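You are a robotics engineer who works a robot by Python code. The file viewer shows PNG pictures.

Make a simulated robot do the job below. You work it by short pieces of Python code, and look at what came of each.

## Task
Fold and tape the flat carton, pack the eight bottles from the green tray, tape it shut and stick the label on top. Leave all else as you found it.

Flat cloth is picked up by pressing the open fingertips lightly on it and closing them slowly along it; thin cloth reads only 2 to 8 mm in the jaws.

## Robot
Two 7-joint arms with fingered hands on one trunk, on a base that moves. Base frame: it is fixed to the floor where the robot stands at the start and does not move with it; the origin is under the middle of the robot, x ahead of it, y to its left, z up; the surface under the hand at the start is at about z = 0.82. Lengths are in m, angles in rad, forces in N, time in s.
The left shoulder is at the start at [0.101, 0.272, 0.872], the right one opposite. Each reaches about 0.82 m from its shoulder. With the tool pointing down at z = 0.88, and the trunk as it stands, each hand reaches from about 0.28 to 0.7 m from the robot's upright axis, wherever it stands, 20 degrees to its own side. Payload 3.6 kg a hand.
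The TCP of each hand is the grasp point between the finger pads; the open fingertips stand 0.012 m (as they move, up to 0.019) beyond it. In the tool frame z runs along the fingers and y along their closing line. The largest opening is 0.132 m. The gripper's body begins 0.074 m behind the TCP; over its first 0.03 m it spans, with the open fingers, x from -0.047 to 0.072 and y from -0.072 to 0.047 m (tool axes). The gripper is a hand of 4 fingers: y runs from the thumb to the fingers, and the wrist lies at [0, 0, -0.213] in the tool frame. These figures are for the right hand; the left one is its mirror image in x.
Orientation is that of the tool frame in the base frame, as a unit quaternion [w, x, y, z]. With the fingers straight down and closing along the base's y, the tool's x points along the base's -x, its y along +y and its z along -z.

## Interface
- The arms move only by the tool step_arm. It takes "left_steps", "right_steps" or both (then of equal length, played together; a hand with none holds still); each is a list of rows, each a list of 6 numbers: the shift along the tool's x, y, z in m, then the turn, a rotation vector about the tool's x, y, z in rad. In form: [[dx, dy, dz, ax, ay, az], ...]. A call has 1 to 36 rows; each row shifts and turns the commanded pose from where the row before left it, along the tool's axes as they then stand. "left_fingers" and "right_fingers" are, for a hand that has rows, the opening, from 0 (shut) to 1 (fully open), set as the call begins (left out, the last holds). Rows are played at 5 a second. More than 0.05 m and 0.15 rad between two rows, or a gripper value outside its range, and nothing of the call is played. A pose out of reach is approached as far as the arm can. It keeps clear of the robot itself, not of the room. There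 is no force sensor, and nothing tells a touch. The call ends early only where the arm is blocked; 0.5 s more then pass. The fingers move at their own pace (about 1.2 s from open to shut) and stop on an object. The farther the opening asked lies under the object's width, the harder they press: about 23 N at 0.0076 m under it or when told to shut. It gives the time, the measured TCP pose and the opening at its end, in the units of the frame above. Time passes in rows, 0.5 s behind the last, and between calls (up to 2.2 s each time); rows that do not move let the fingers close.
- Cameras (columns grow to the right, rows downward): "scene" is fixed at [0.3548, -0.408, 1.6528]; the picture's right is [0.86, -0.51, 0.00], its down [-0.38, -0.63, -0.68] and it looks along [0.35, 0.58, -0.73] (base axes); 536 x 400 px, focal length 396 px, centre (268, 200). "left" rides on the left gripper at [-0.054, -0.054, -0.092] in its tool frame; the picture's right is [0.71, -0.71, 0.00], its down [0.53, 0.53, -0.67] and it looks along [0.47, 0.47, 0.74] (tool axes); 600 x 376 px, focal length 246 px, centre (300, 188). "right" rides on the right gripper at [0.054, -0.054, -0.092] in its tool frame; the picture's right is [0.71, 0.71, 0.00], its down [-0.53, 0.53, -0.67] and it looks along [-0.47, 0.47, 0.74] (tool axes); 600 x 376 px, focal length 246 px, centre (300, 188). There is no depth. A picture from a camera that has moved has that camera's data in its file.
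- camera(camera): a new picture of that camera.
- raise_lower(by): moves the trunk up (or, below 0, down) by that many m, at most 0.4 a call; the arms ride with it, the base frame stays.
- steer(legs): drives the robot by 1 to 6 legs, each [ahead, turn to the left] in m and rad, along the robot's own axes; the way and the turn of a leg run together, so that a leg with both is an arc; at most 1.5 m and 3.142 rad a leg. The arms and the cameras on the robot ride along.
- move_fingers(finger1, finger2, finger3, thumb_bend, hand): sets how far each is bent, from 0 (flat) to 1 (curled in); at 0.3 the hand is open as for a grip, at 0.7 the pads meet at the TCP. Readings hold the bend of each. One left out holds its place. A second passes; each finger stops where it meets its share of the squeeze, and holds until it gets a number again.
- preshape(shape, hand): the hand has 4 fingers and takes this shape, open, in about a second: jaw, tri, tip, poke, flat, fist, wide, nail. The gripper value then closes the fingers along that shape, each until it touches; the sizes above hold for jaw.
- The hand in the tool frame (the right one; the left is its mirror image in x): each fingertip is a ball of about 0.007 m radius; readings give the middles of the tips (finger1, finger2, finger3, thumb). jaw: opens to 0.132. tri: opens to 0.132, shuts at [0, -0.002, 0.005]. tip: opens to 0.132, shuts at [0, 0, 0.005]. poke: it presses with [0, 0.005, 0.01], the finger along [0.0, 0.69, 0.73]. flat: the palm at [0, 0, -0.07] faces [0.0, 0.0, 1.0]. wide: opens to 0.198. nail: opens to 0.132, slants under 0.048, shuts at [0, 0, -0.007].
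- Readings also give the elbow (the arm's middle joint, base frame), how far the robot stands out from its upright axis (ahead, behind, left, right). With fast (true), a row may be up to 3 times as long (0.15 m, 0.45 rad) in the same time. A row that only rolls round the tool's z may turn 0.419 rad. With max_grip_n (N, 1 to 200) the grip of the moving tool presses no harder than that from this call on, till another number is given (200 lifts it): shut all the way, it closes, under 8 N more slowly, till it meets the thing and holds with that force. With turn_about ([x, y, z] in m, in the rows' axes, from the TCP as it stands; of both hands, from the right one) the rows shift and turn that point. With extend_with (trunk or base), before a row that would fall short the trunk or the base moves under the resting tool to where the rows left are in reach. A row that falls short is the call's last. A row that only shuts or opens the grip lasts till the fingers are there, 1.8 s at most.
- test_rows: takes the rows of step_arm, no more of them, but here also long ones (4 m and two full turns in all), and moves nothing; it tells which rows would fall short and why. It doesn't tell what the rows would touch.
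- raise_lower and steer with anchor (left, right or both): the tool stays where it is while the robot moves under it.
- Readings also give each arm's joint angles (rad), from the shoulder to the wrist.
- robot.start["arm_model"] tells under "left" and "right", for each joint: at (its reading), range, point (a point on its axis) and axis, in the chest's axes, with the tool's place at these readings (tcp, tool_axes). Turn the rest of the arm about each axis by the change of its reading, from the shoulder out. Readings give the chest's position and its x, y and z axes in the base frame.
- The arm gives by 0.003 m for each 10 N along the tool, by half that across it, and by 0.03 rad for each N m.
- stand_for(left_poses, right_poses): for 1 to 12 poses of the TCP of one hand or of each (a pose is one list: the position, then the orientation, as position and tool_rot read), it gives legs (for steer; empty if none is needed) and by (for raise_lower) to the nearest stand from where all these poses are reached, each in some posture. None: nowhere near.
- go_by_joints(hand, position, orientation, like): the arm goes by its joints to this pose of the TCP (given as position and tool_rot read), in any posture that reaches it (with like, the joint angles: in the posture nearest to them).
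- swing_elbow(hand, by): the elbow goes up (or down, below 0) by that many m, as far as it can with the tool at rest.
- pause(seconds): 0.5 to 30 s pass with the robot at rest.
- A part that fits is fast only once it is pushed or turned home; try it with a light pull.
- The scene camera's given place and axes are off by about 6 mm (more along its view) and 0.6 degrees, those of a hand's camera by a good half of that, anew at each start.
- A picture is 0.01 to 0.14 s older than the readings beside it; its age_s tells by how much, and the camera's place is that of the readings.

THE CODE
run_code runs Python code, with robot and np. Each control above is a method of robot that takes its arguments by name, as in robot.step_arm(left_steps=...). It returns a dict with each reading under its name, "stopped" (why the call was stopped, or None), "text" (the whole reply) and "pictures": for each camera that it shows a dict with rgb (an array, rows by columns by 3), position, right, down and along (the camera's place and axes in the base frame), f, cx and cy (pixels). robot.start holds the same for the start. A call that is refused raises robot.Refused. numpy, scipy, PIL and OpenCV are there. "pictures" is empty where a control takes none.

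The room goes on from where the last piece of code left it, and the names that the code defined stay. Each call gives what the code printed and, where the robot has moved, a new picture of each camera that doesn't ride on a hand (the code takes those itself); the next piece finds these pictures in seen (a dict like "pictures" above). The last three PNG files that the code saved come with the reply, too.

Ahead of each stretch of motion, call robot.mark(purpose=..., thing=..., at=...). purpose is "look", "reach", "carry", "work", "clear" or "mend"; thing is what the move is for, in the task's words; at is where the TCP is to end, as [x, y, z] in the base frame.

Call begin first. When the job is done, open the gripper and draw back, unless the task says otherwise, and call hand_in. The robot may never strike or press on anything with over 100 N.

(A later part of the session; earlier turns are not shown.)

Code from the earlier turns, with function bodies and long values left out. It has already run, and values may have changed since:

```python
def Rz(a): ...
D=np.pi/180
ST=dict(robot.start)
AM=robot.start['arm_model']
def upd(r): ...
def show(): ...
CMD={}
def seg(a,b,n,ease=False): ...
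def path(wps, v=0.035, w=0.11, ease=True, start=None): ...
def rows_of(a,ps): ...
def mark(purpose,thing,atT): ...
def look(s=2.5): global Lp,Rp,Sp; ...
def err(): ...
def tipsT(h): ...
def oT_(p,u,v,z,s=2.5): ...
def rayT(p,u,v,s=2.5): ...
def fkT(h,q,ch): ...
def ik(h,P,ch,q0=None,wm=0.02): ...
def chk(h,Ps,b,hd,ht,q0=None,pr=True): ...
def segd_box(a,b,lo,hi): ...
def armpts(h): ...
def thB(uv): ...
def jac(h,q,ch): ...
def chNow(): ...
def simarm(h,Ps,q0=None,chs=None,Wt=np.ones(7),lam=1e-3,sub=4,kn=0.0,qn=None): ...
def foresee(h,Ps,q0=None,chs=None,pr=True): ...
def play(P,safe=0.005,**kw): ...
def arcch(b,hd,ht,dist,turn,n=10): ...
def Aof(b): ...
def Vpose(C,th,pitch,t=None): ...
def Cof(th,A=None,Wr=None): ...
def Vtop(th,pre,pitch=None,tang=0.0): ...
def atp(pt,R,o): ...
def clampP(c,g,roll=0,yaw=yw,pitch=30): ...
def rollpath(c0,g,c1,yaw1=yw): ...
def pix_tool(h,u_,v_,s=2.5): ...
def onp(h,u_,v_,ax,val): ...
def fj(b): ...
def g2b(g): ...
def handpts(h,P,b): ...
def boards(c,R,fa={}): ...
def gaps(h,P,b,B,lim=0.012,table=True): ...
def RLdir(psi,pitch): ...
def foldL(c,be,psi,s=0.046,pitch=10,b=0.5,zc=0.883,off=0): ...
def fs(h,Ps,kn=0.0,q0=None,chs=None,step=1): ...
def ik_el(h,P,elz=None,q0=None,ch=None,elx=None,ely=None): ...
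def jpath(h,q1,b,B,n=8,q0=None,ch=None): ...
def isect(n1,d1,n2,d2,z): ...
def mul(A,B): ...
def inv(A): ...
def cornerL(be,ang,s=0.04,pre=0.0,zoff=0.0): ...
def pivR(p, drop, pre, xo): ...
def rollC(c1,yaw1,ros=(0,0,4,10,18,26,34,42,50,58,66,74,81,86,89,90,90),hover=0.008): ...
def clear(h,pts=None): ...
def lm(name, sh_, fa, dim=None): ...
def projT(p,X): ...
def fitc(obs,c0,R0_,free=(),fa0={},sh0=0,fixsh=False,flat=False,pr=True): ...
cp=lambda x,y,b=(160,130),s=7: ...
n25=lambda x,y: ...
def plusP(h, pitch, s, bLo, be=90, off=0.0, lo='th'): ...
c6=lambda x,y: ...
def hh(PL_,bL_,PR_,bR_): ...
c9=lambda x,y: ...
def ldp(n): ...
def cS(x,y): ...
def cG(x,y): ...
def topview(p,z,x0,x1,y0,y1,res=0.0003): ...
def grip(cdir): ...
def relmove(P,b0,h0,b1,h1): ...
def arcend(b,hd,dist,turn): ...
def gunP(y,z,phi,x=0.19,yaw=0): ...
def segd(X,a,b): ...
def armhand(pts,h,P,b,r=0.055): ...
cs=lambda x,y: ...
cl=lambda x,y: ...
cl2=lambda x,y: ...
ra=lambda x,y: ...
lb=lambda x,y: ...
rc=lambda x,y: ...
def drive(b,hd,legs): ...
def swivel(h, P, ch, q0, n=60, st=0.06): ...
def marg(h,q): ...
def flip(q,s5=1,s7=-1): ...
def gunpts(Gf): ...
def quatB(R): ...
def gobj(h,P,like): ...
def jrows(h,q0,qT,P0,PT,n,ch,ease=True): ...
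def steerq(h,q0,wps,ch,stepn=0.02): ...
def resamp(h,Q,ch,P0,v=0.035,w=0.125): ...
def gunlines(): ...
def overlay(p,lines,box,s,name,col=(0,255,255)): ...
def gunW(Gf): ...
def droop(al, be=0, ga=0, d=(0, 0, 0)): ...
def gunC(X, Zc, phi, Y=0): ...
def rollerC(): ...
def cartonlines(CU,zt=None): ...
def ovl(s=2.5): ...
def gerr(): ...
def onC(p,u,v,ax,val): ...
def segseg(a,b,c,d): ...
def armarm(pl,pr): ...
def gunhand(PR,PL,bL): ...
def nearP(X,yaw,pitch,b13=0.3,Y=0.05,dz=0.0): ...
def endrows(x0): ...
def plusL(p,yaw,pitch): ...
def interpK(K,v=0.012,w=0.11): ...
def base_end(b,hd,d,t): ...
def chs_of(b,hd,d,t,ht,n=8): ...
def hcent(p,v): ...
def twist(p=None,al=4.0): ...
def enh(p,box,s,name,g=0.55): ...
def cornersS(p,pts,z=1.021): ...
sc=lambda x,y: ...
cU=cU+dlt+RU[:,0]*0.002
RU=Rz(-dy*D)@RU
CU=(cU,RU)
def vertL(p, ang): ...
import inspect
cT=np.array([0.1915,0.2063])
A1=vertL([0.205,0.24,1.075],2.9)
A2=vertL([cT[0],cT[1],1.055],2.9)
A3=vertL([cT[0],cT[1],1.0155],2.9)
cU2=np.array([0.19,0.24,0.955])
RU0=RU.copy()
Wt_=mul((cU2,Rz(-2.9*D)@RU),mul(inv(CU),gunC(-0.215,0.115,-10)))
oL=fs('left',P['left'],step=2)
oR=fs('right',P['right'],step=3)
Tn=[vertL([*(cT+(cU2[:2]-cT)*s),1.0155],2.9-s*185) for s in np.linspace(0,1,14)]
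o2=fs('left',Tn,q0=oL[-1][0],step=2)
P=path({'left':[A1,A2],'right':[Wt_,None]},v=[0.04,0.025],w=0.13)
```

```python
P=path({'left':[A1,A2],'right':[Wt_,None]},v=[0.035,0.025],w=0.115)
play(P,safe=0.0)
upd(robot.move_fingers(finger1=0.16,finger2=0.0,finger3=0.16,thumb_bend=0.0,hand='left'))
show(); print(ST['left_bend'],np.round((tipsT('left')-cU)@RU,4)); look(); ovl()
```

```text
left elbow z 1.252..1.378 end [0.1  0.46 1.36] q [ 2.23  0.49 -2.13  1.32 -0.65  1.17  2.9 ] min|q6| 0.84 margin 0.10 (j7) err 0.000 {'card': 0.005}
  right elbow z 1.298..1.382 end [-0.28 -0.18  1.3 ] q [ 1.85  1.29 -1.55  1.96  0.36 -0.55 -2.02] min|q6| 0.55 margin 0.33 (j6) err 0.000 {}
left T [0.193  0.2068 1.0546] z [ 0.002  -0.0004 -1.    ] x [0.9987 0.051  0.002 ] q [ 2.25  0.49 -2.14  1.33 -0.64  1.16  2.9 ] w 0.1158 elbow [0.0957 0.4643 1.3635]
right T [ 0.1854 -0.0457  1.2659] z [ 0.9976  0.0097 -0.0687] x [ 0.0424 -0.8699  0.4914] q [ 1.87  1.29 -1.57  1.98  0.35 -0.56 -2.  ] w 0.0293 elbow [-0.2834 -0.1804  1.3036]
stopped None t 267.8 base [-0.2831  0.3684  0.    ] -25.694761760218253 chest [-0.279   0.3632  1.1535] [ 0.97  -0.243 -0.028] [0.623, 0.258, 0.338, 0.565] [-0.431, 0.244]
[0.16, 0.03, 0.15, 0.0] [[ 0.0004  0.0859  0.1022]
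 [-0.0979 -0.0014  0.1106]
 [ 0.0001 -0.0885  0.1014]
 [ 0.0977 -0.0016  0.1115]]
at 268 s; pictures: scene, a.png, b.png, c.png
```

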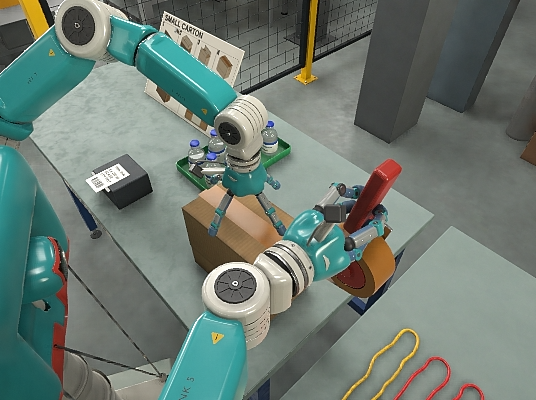

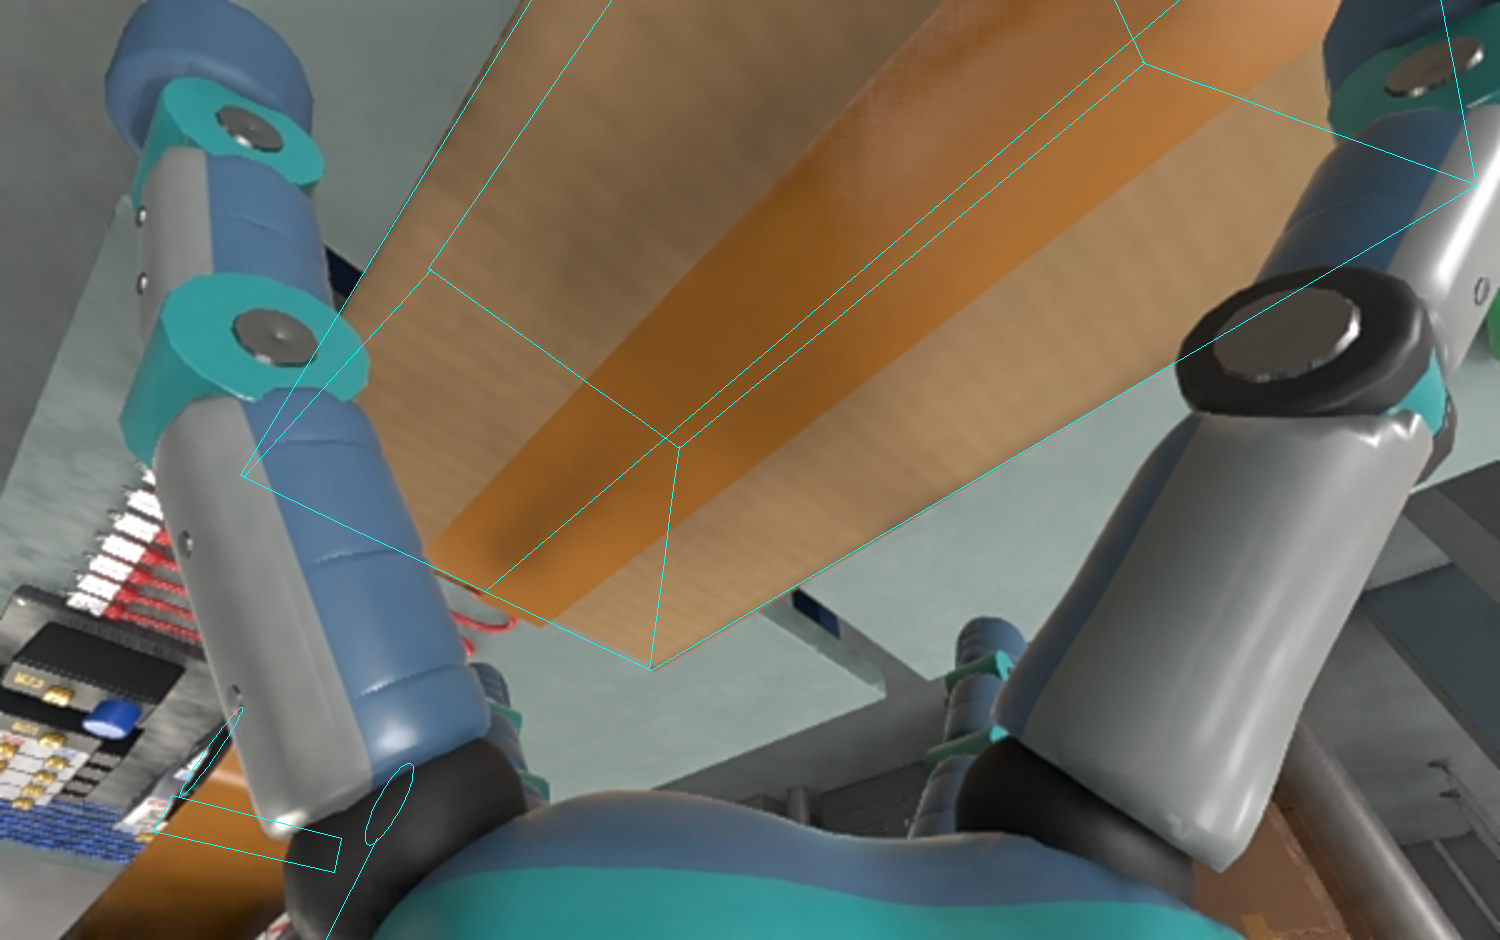

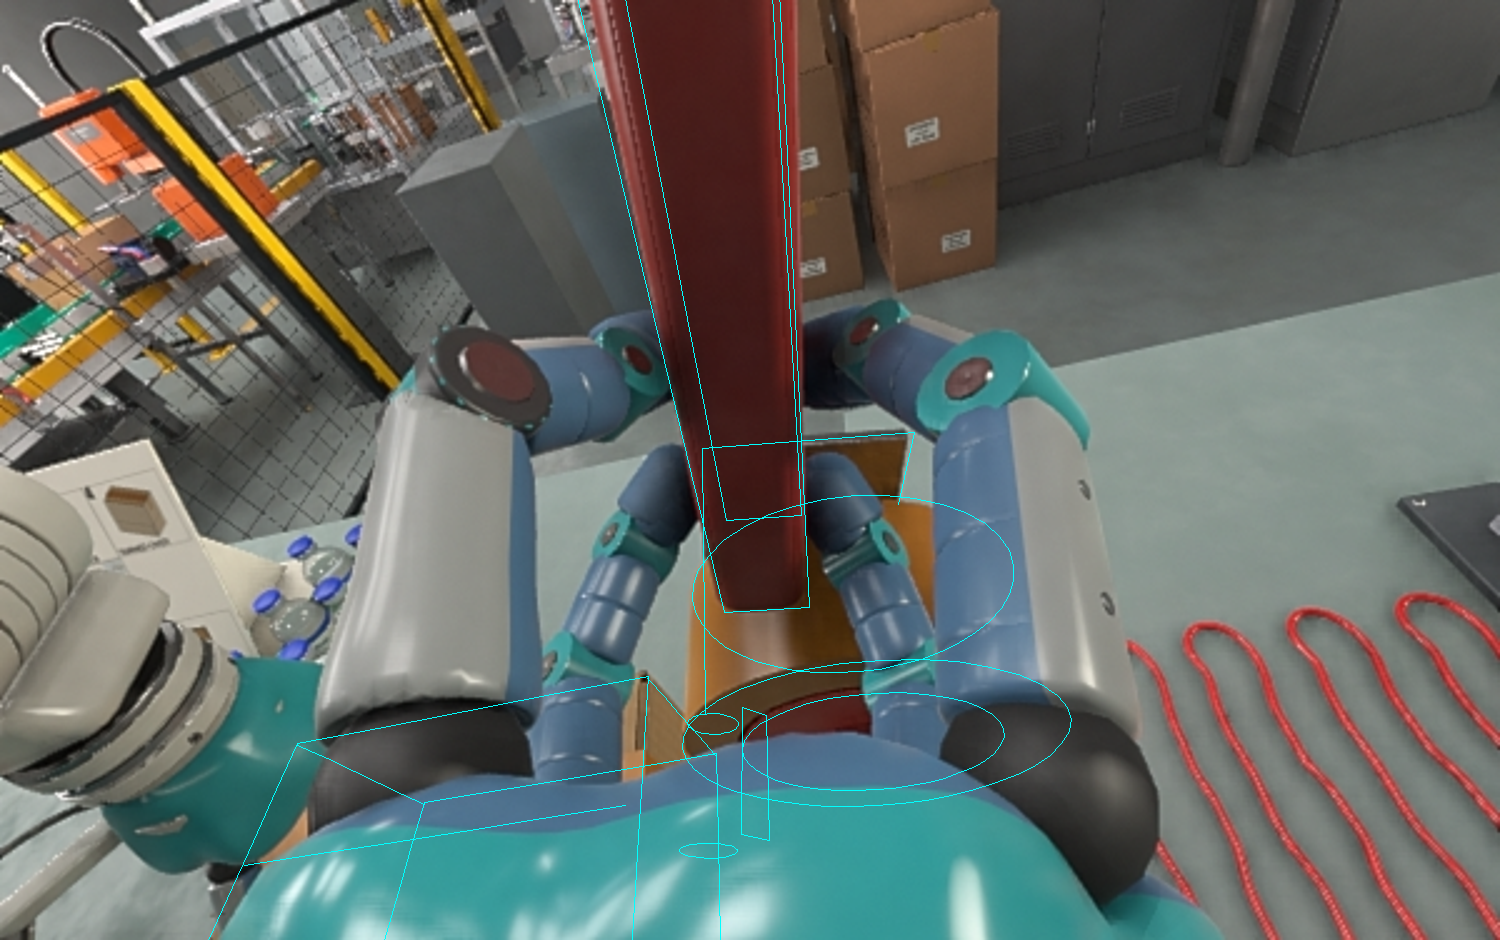

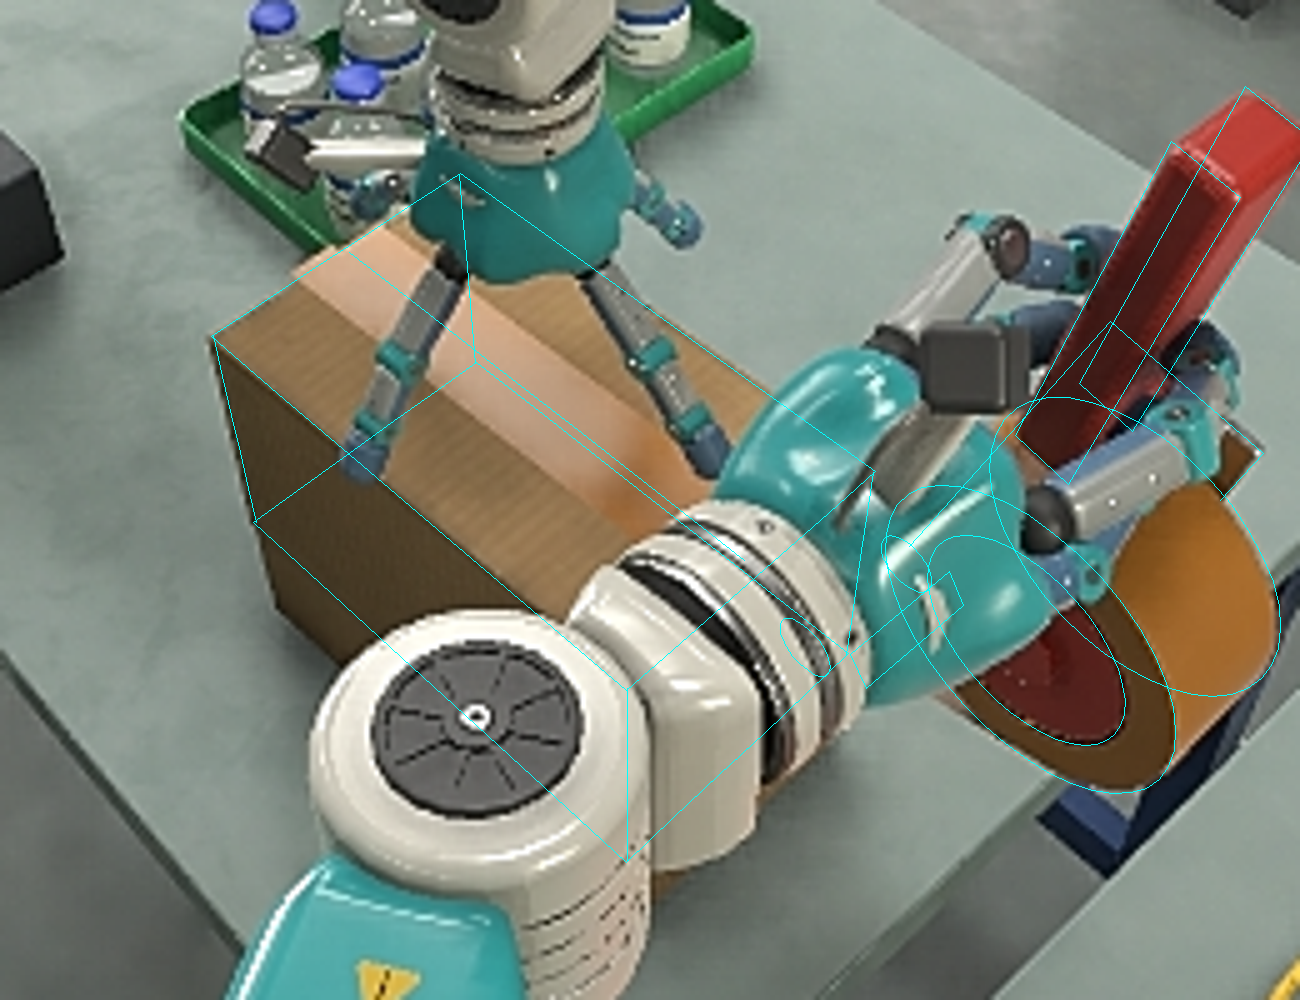

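```python
zt=1.0135
mark('work','carton',[cU2[0],cU2[1],zt])
P={'left':seg(CMD['left'],vertL([cT[0],cT[1],zt],2.9),4,True)+[vertL([cT[0],cT[1],zt],2.9-a) for a in (4,12,22,34,47,60)]}
play(P)
show(); print(ST['left_bend'],np.round((tipsT('left')-cU)@RU,4)); err(); look()
```

```text
left elbow z 1.322..1.358 end [0.13 0.47 1.32] q [ 2.08  0.52 -1.97  1.36 -0.87  1.17  1.98] min|q6| 1.07 margin 0.09 (j7) err 0.000 {}
left T [0.191  0.2068 1.0153] z [ 0.0061  0.0034 -1.    ] x [ 0.5505 -0.8348  0.0005] q [ 2.09  0.53 -1.97  1.37 -0.88  1.17  2.  ] w 0.1156 elbow [0.1253 0.4706 1.3256]
right T [ 0.1849 -0.0456  1.2656] z [ 0.9977  0.0083 -0.0677] x [ 0.0406 -0.8701  0.4911] q [ 1.87  1.29 -1.57  1.98  0.35 -0.56 -2.  ] w 0.0294 elbow [-0.286  -0.1788  1.2987]
stopped None t 270.3 base [-0.2831  0.3684  0.    ] -25.694761760218253 chest [-0.2794  0.3634  1.1535] [ 0.97  -0.243 -0.027] [0.622, 0.26, 0.348, 0.565] [-0.431, 0.244]
[0.16, 0.0, 0.14, 0.0] [[ 0.0743  0.0437  0.0626]
 [-0.051   0.0875  0.074 ]
 [-0.0752 -0.0448  0.0651]
 [ 0.0498 -0.0833  0.073 ]]
left pos [0.191  0.2068 1.0153] err mm [-0.5  0.5  1.8] rot err [ 0.003 -0.006  0.009] w 0.1156 bend [0.16, 0.0, 0.14, 0.0] q [ 2.09  0.53 -1.97  1.37 -0.88  1.17  2.  ] elb z 1.3256
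right pos [ 0.1849 -0.0456  1.2656] err mm [-0.8  1.7 -2.2] rot err [ 0.004 -0.    -0.003] w 0.0294 bend [0.63, 0.61, 0.63, 0.61] q [ 1.87  1.29 -1.57  1.98  0.35 -0.56 -2.  ] elb z 1.2987
at 270 s; pictures: scene, a.png, b.png, c.png
```

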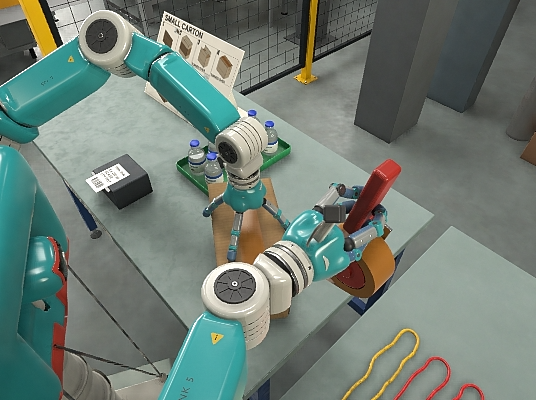

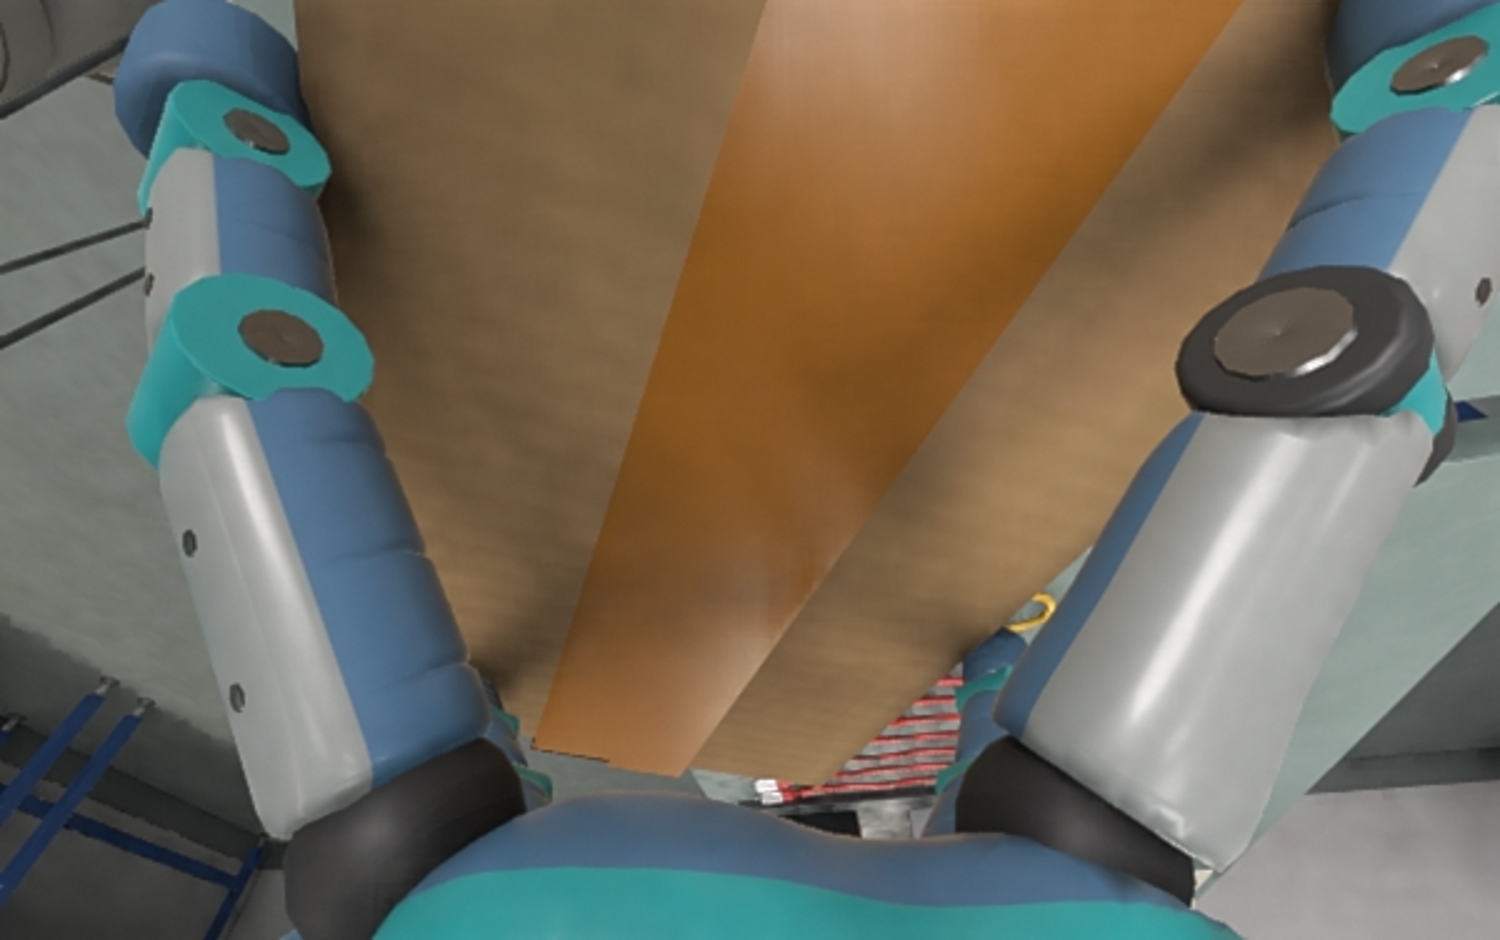

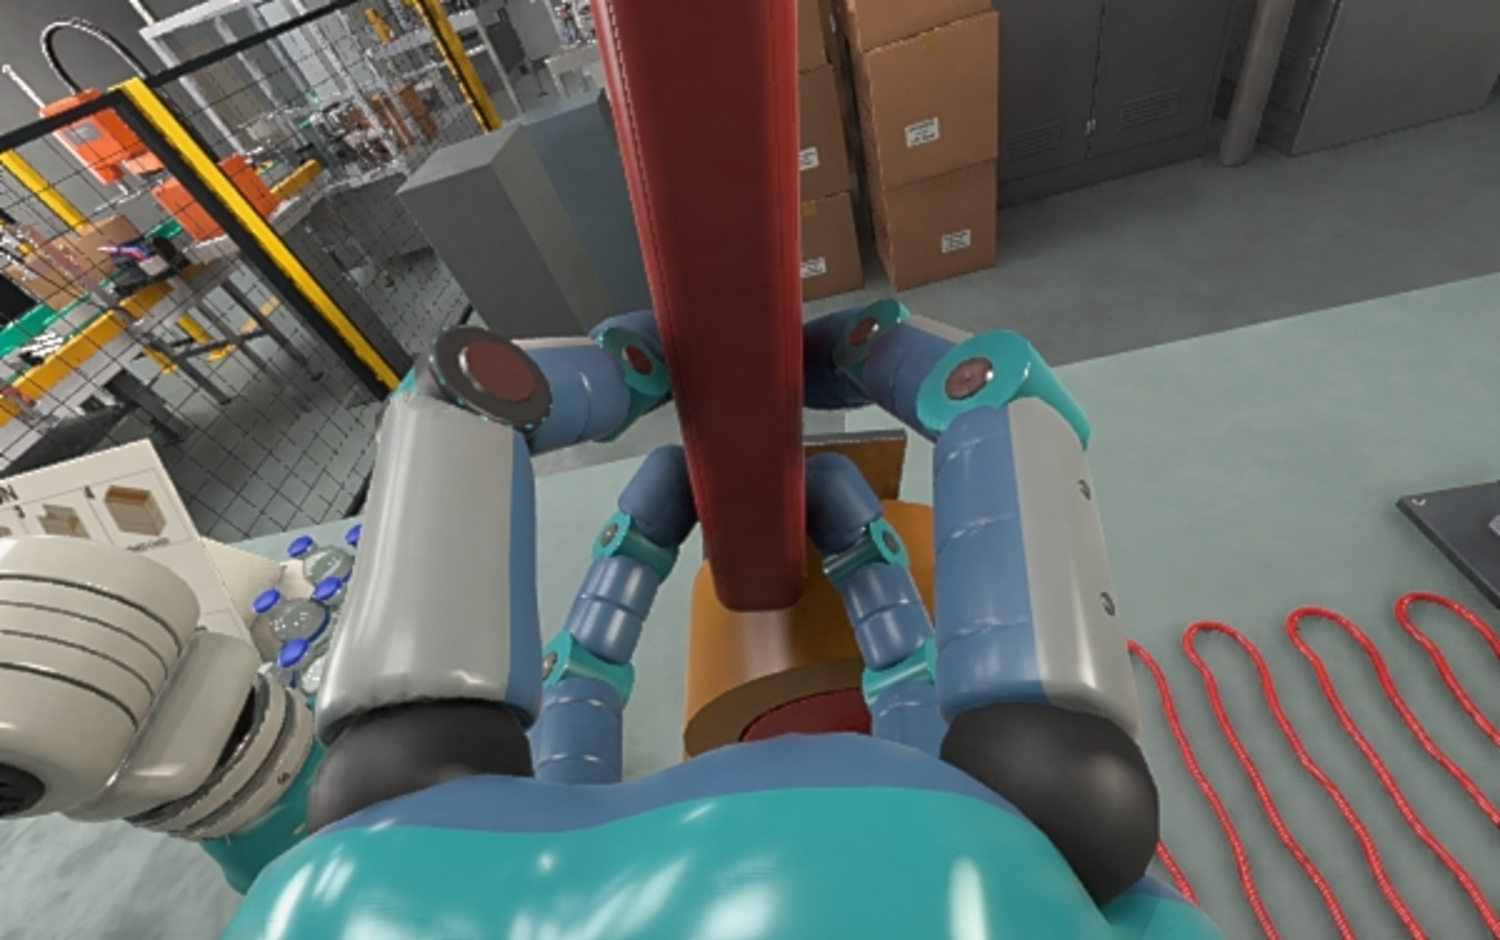

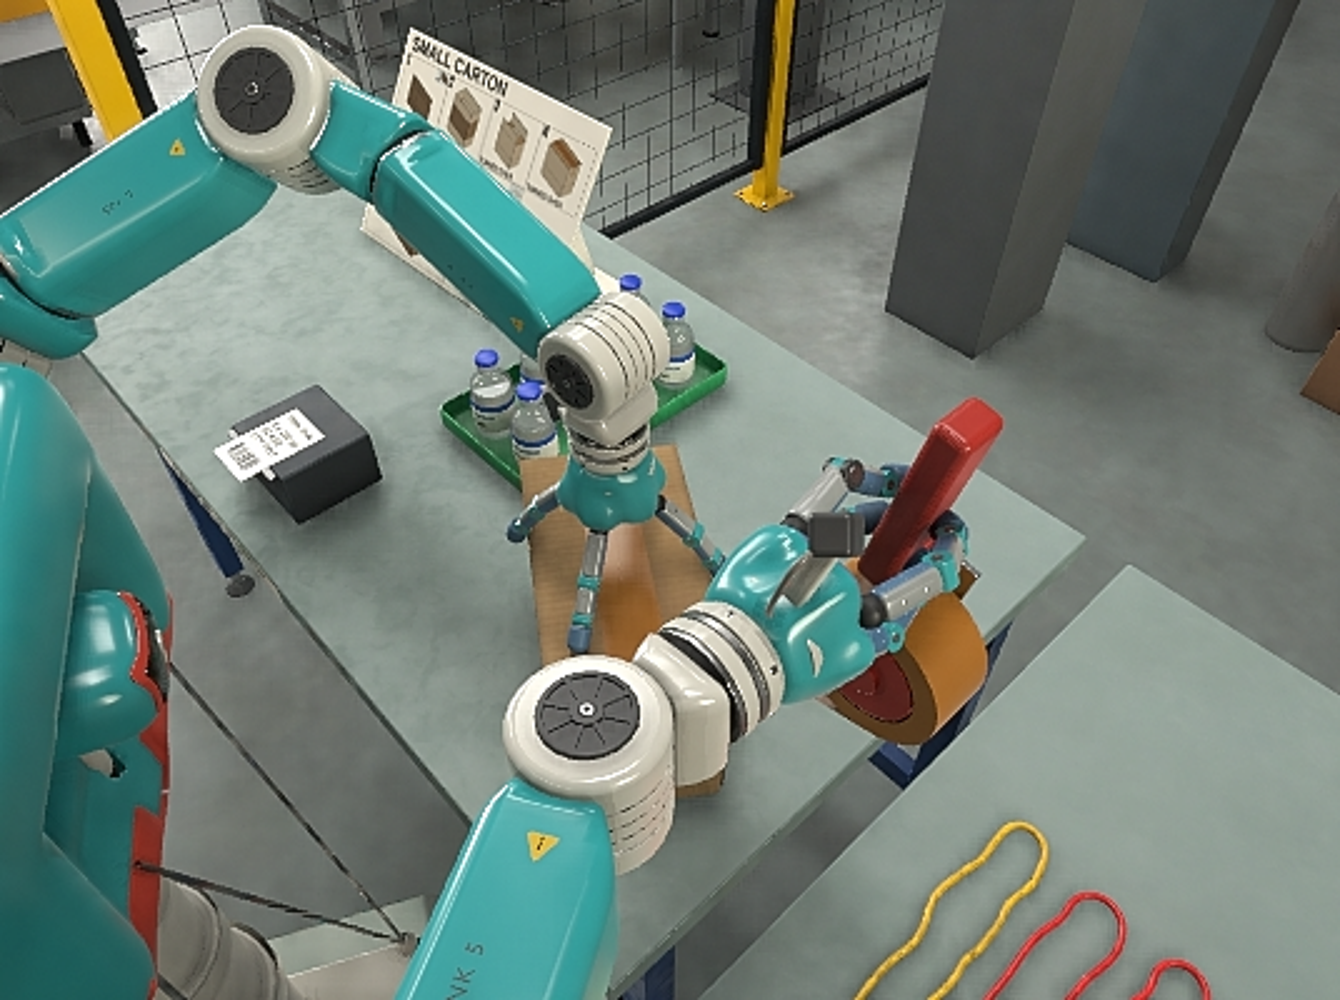

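```python
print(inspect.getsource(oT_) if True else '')
def pl(p,u,v,z,s=2.5):
    o,d=rayT(p,u/s,v/s); return o+d*(z-o[2])/d[2]
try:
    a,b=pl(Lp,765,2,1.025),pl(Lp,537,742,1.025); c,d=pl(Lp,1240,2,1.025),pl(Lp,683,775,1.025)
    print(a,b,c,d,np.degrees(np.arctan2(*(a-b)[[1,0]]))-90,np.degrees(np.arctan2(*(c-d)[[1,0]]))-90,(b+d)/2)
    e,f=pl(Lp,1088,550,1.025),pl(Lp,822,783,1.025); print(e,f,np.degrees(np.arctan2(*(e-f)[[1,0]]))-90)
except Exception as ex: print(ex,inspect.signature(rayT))
```

```text
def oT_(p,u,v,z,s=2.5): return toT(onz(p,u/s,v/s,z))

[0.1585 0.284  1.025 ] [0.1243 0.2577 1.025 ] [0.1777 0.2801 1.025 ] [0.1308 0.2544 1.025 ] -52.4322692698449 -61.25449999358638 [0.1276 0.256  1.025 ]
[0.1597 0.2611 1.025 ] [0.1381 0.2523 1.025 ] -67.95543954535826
at 270 s; pictures: none, as the robot has not moved
```

```python
a,b=oT_(Lp,765,2,1.025),oT_(Lp,537,742,1.025); c,d=oT_(Lp,1240,2,1.025),oT_(Lp,683,775,1.025)
print(a,b,c,d,np.degrees(np.arctan2(*(a-b)[[1,0]]))-90,np.degrees(np.arctan2(*(c-d)[[1,0]]))-90,(b+d)/2)
e,f=oT_(Lp,1088,550,1.025),oT_(Lp,822,783,1.025); print(e,f,np.degrees(np.arctan2(*(e-f)[[1,0]]))-90)
```

```text
[0.2049 0.2744 1.025 ] [0.1101 0.122  1.025 ] [0.2533 0.2644 1.025 ] [0.1446 0.0915 1.025 ] -31.91482929929088 -32.17057977479441 [0.1273 0.1068 1.025 ]
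[0.2513 0.1768 1.025 ] [0.186  0.0763 1.025 ] -33.042387390306196
at 270 s; pictures: none, as the robot has not moved
```

```python
a0=-57.1; a1=-202.0; n=13
P={'left':[vertL([*(cT+(cU2[:2]-cT)*s),zt],a0+(a1-a0)*s) for s in (0.5*np.linspace(0,1,n+1)+0.25*(1-np.cos(np.pi*np.linspace(0,1,n+1))))[1:]]}
rr=rows_of(CMD['left'],P['left']); print(np.round(rr,3)[5])
P={'left':[vertL([*(cT+(cU2[:2]-cT)*s),zt],a0+(a1-a0)*s) for s in np.linspace(0,1,19)[1:]]}
play(P)
show(); print(ST['left_bend']); err(); look()
```

```text
[-0.003  0.001  0.     0.     0.     0.245]
  left elbow z 1.275..1.319 end [0.16 0.52 1.28] q [ 1.85  0.69 -1.61  1.51 -1.21  1.37 -0.38] min|q6| 1.18 margin 0.62 (j3) err 0.000 {}
left T [0.1908 0.2403 1.0172] z [ 0.0053  0.0027 -1.    ] x [-0.9319  0.3627 -0.0039] q [ 1.88  0.69 -1.64  1.52 -1.19  1.35 -0.37] w 0.1171 elbow [0.1629 0.524  1.2833]
right T [ 0.1855 -0.0466  1.2658] z [ 0.9977  0.0076 -0.068 ] x [ 0.0402 -0.8696  0.4921] q [ 1.87  1.29 -1.57  1.98  0.35 -0.56 -2.  ] w 0.0294 elbow [-0.2836 -0.1805  1.3   ]
stopped None t 274.4 base [-0.2831  0.3684  0.    ] -25.694761760218253 chest [-0.2774  0.3629  1.1547] [ 0.97  -0.243 -0.027] [0.622, 0.25, 0.408, 0.565] [-0.431, 0.244]
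[0.15, 0.04, 0.13, 0.0]
left pos [0.1908 0.2403 1.0172] err mm [0.8 0.3 3.7] rot err [ 0.003 -0.005  0.013] w 0.1171 bend [0.15, 0.04, 0.13, 0.0] q [ 1.88  0.69 -1.64  1.52 -1.19  1.35 -0.37] elb z 1.2833
right pos [ 0.1855 -0.0466  1.2658] err mm [-0.3  0.8 -2. ] rot err [ 0.003 -0.    -0.004] w 0.0294 bend [0.63, 0.61, 0.63, 0.61] q [ 1.87  1.29 -1.57  1.98  0.35 -0.56 -2.  ] elb z 1.3
at 274 s; pictures: scene, a.png, b.png, c.png
```

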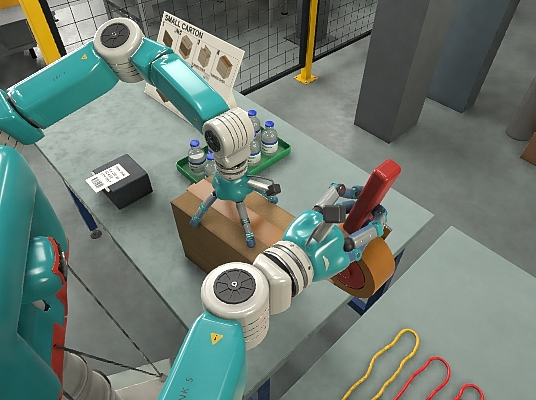

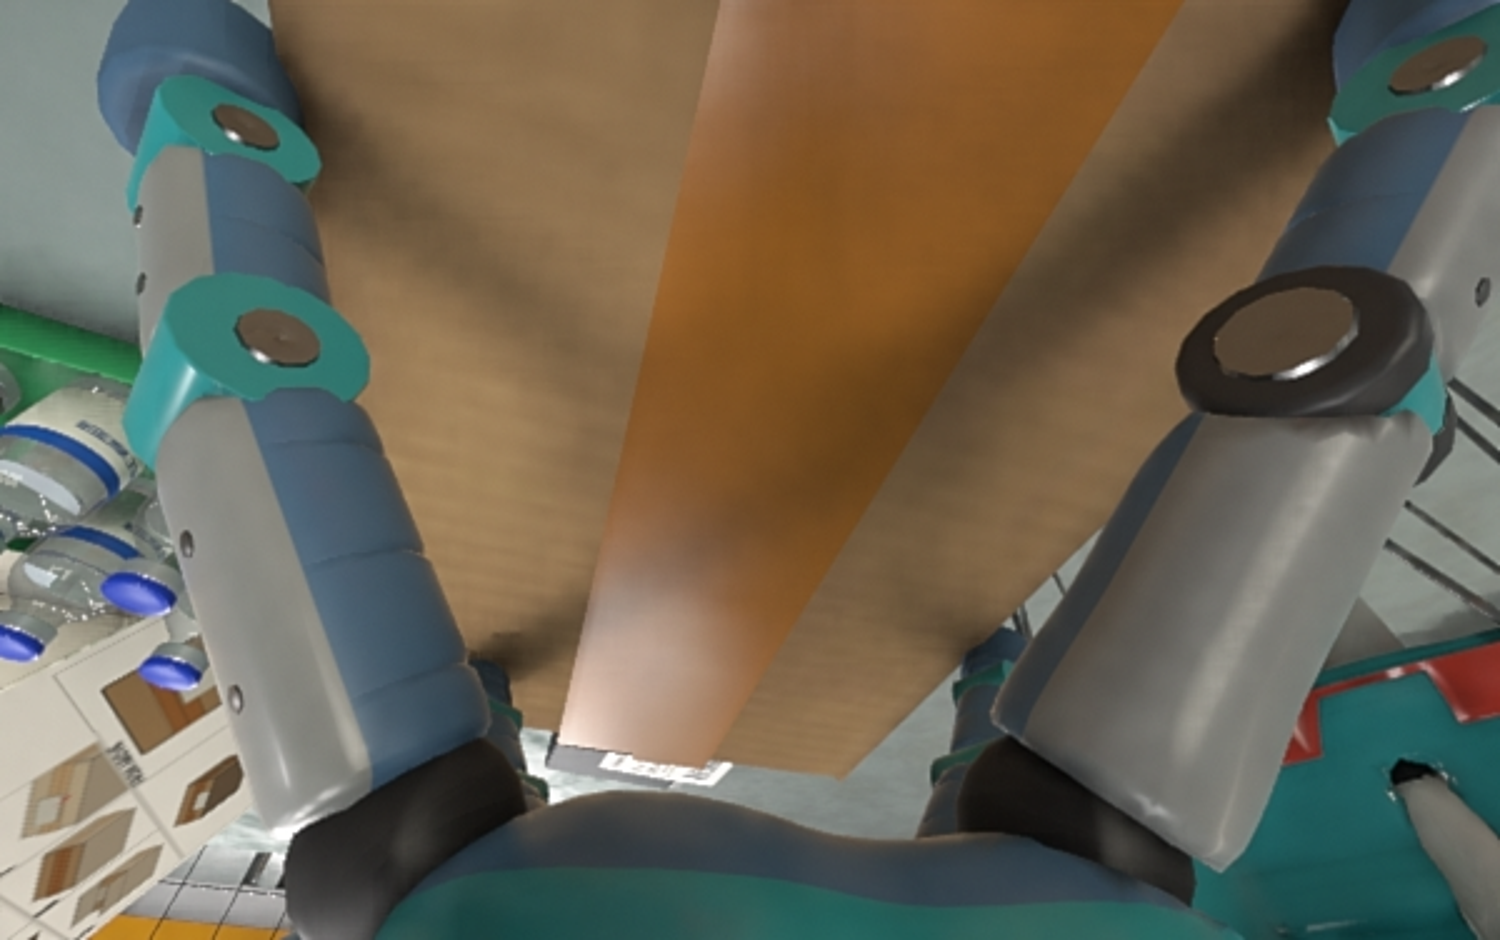

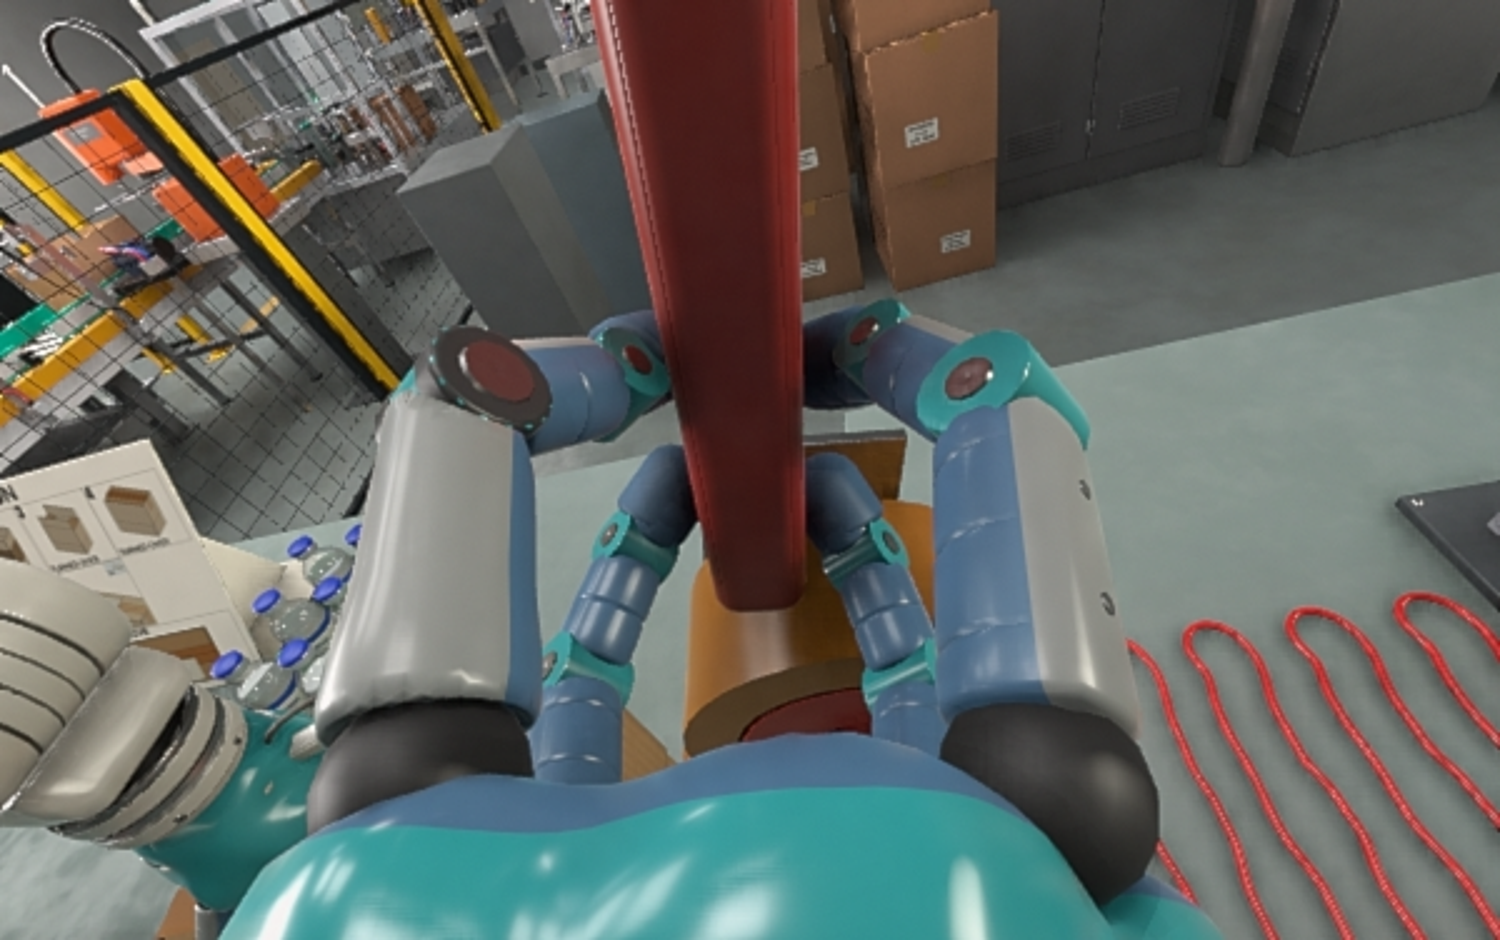

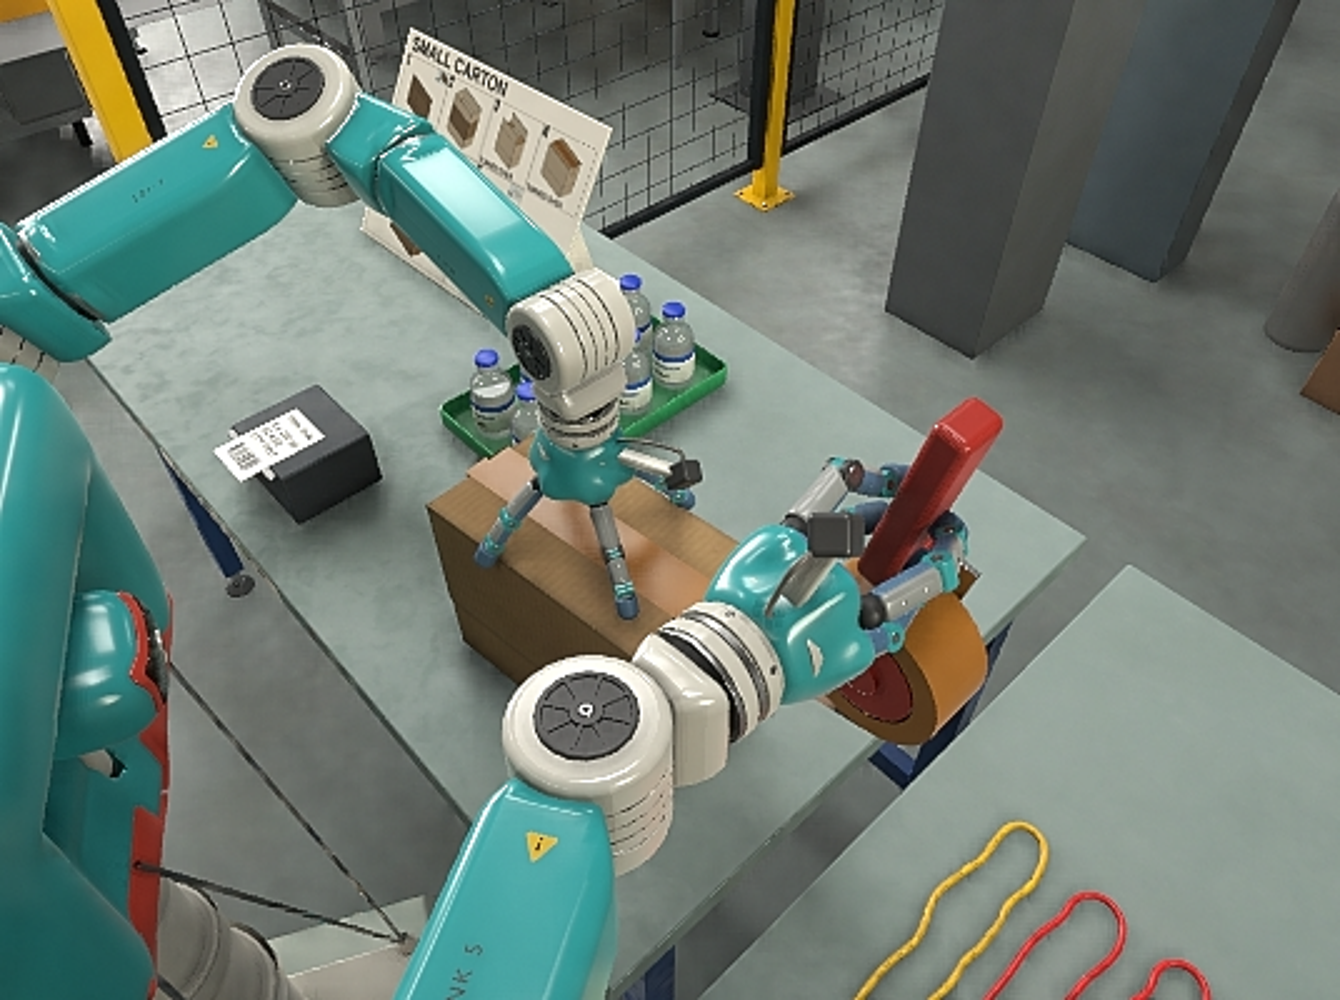

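```python
a,b=oT_(Lp,719,2,1.025),oT_(Lp,559,742,1.025); c,d=oT_(Lp,1184,2,1.025),oT_(Lp,708,766,1.025)
print(a,b,c,d,np.degrees(np.arctan2(*(b-a)[[1,0]]))-90,np.degrees(np.arctan2(*(d-c)[[1,0]]))-90,(b+d)/2)
e,f=oT_(Lp,1100,530,1.023),oT_(Lp,843,778,1.023); g=oT_(Lp,520,727,1.023); h_=oT_(Lp,268,2,1.023); print(e,f,g,h_,np.degrees(np.arctan2(*(f-e)[[1,0]]))-90)
print(oT_(Sp,428,506,1.023),oT_(Sp,465,643,0.82),oT_(Sp,735,541,1.023))
```

```text
[0.2226 0.1787 1.025 ] [0.201  0.3592 1.025 ] [0.1779 0.159  1.025 ] [0.155  0.3565 1.025 ] 6.837618615214552 6.599115398589689 [0.178  0.3578 1.025 ]
[0.1225 0.226  1.023 ] [0.1097 0.3513 1.023 ] [0.2129 0.3588 1.023 ] [0.2674 0.1986 1.023 ] 5.843113331018529
[0.1036 0.3534 1.023 ] [0.1047 0.3512 0.82  ] [0.2704 0.1467 1.023 ]
at 274 s; pictures: none, as the robot has not moved
```

```python
def cpose(x,y,yaw,z=0.955): return (np.array([x,y,z]),Rz(yaw*D)@np.array([[0,-1,0],[1,0,0],[0,0,1.]]))
print(np.round(cpose(0,0,2.9)[1]-RU0,4))
CU=cpose(0.195,0.2357,6.5); cU,RU=CU
ch=chNow(); _,_,pts=fkT('right',ST['right_joint angles'],ch); print(np.round(pts,3),[round(np.linalg.norm(pts[i]-pts[j]),3) for i,j in ((1,3),(3,5),(5,6))]); print(np.round(fkT('left',ST['left_joint angles'],ch)[2],3))
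ovl()
```

```text
[[-0.0002  0.      0.    ]
 [-0.     -0.0002  0.    ]
 [ 0.      0.      0.    ]]
[[-0.354  0.161  1.155]
 [-0.362  0.098  1.18 ]
 [-0.347  0.013  1.216]
 [-0.285 -0.18   1.302]
 [-0.192 -0.152  1.303]
 [-0.028 -0.047  1.284]
 [ 0.027 -0.047  1.28 ]] [np.float64(0.313), np.float64(0.289), np.float64(0.055)]
[[-0.168  0.548  1.155]
 [-0.124  0.594  1.18 ]
 [-0.037  0.581  1.214]
 [ 0.163  0.524  1.285]
 [ 0.19   0.432  1.275]
 [ 0.189  0.241  1.232]
 [ 0.189  0.241  1.177]]
at 274 s; pictures: a.png, b.png, c.png
```

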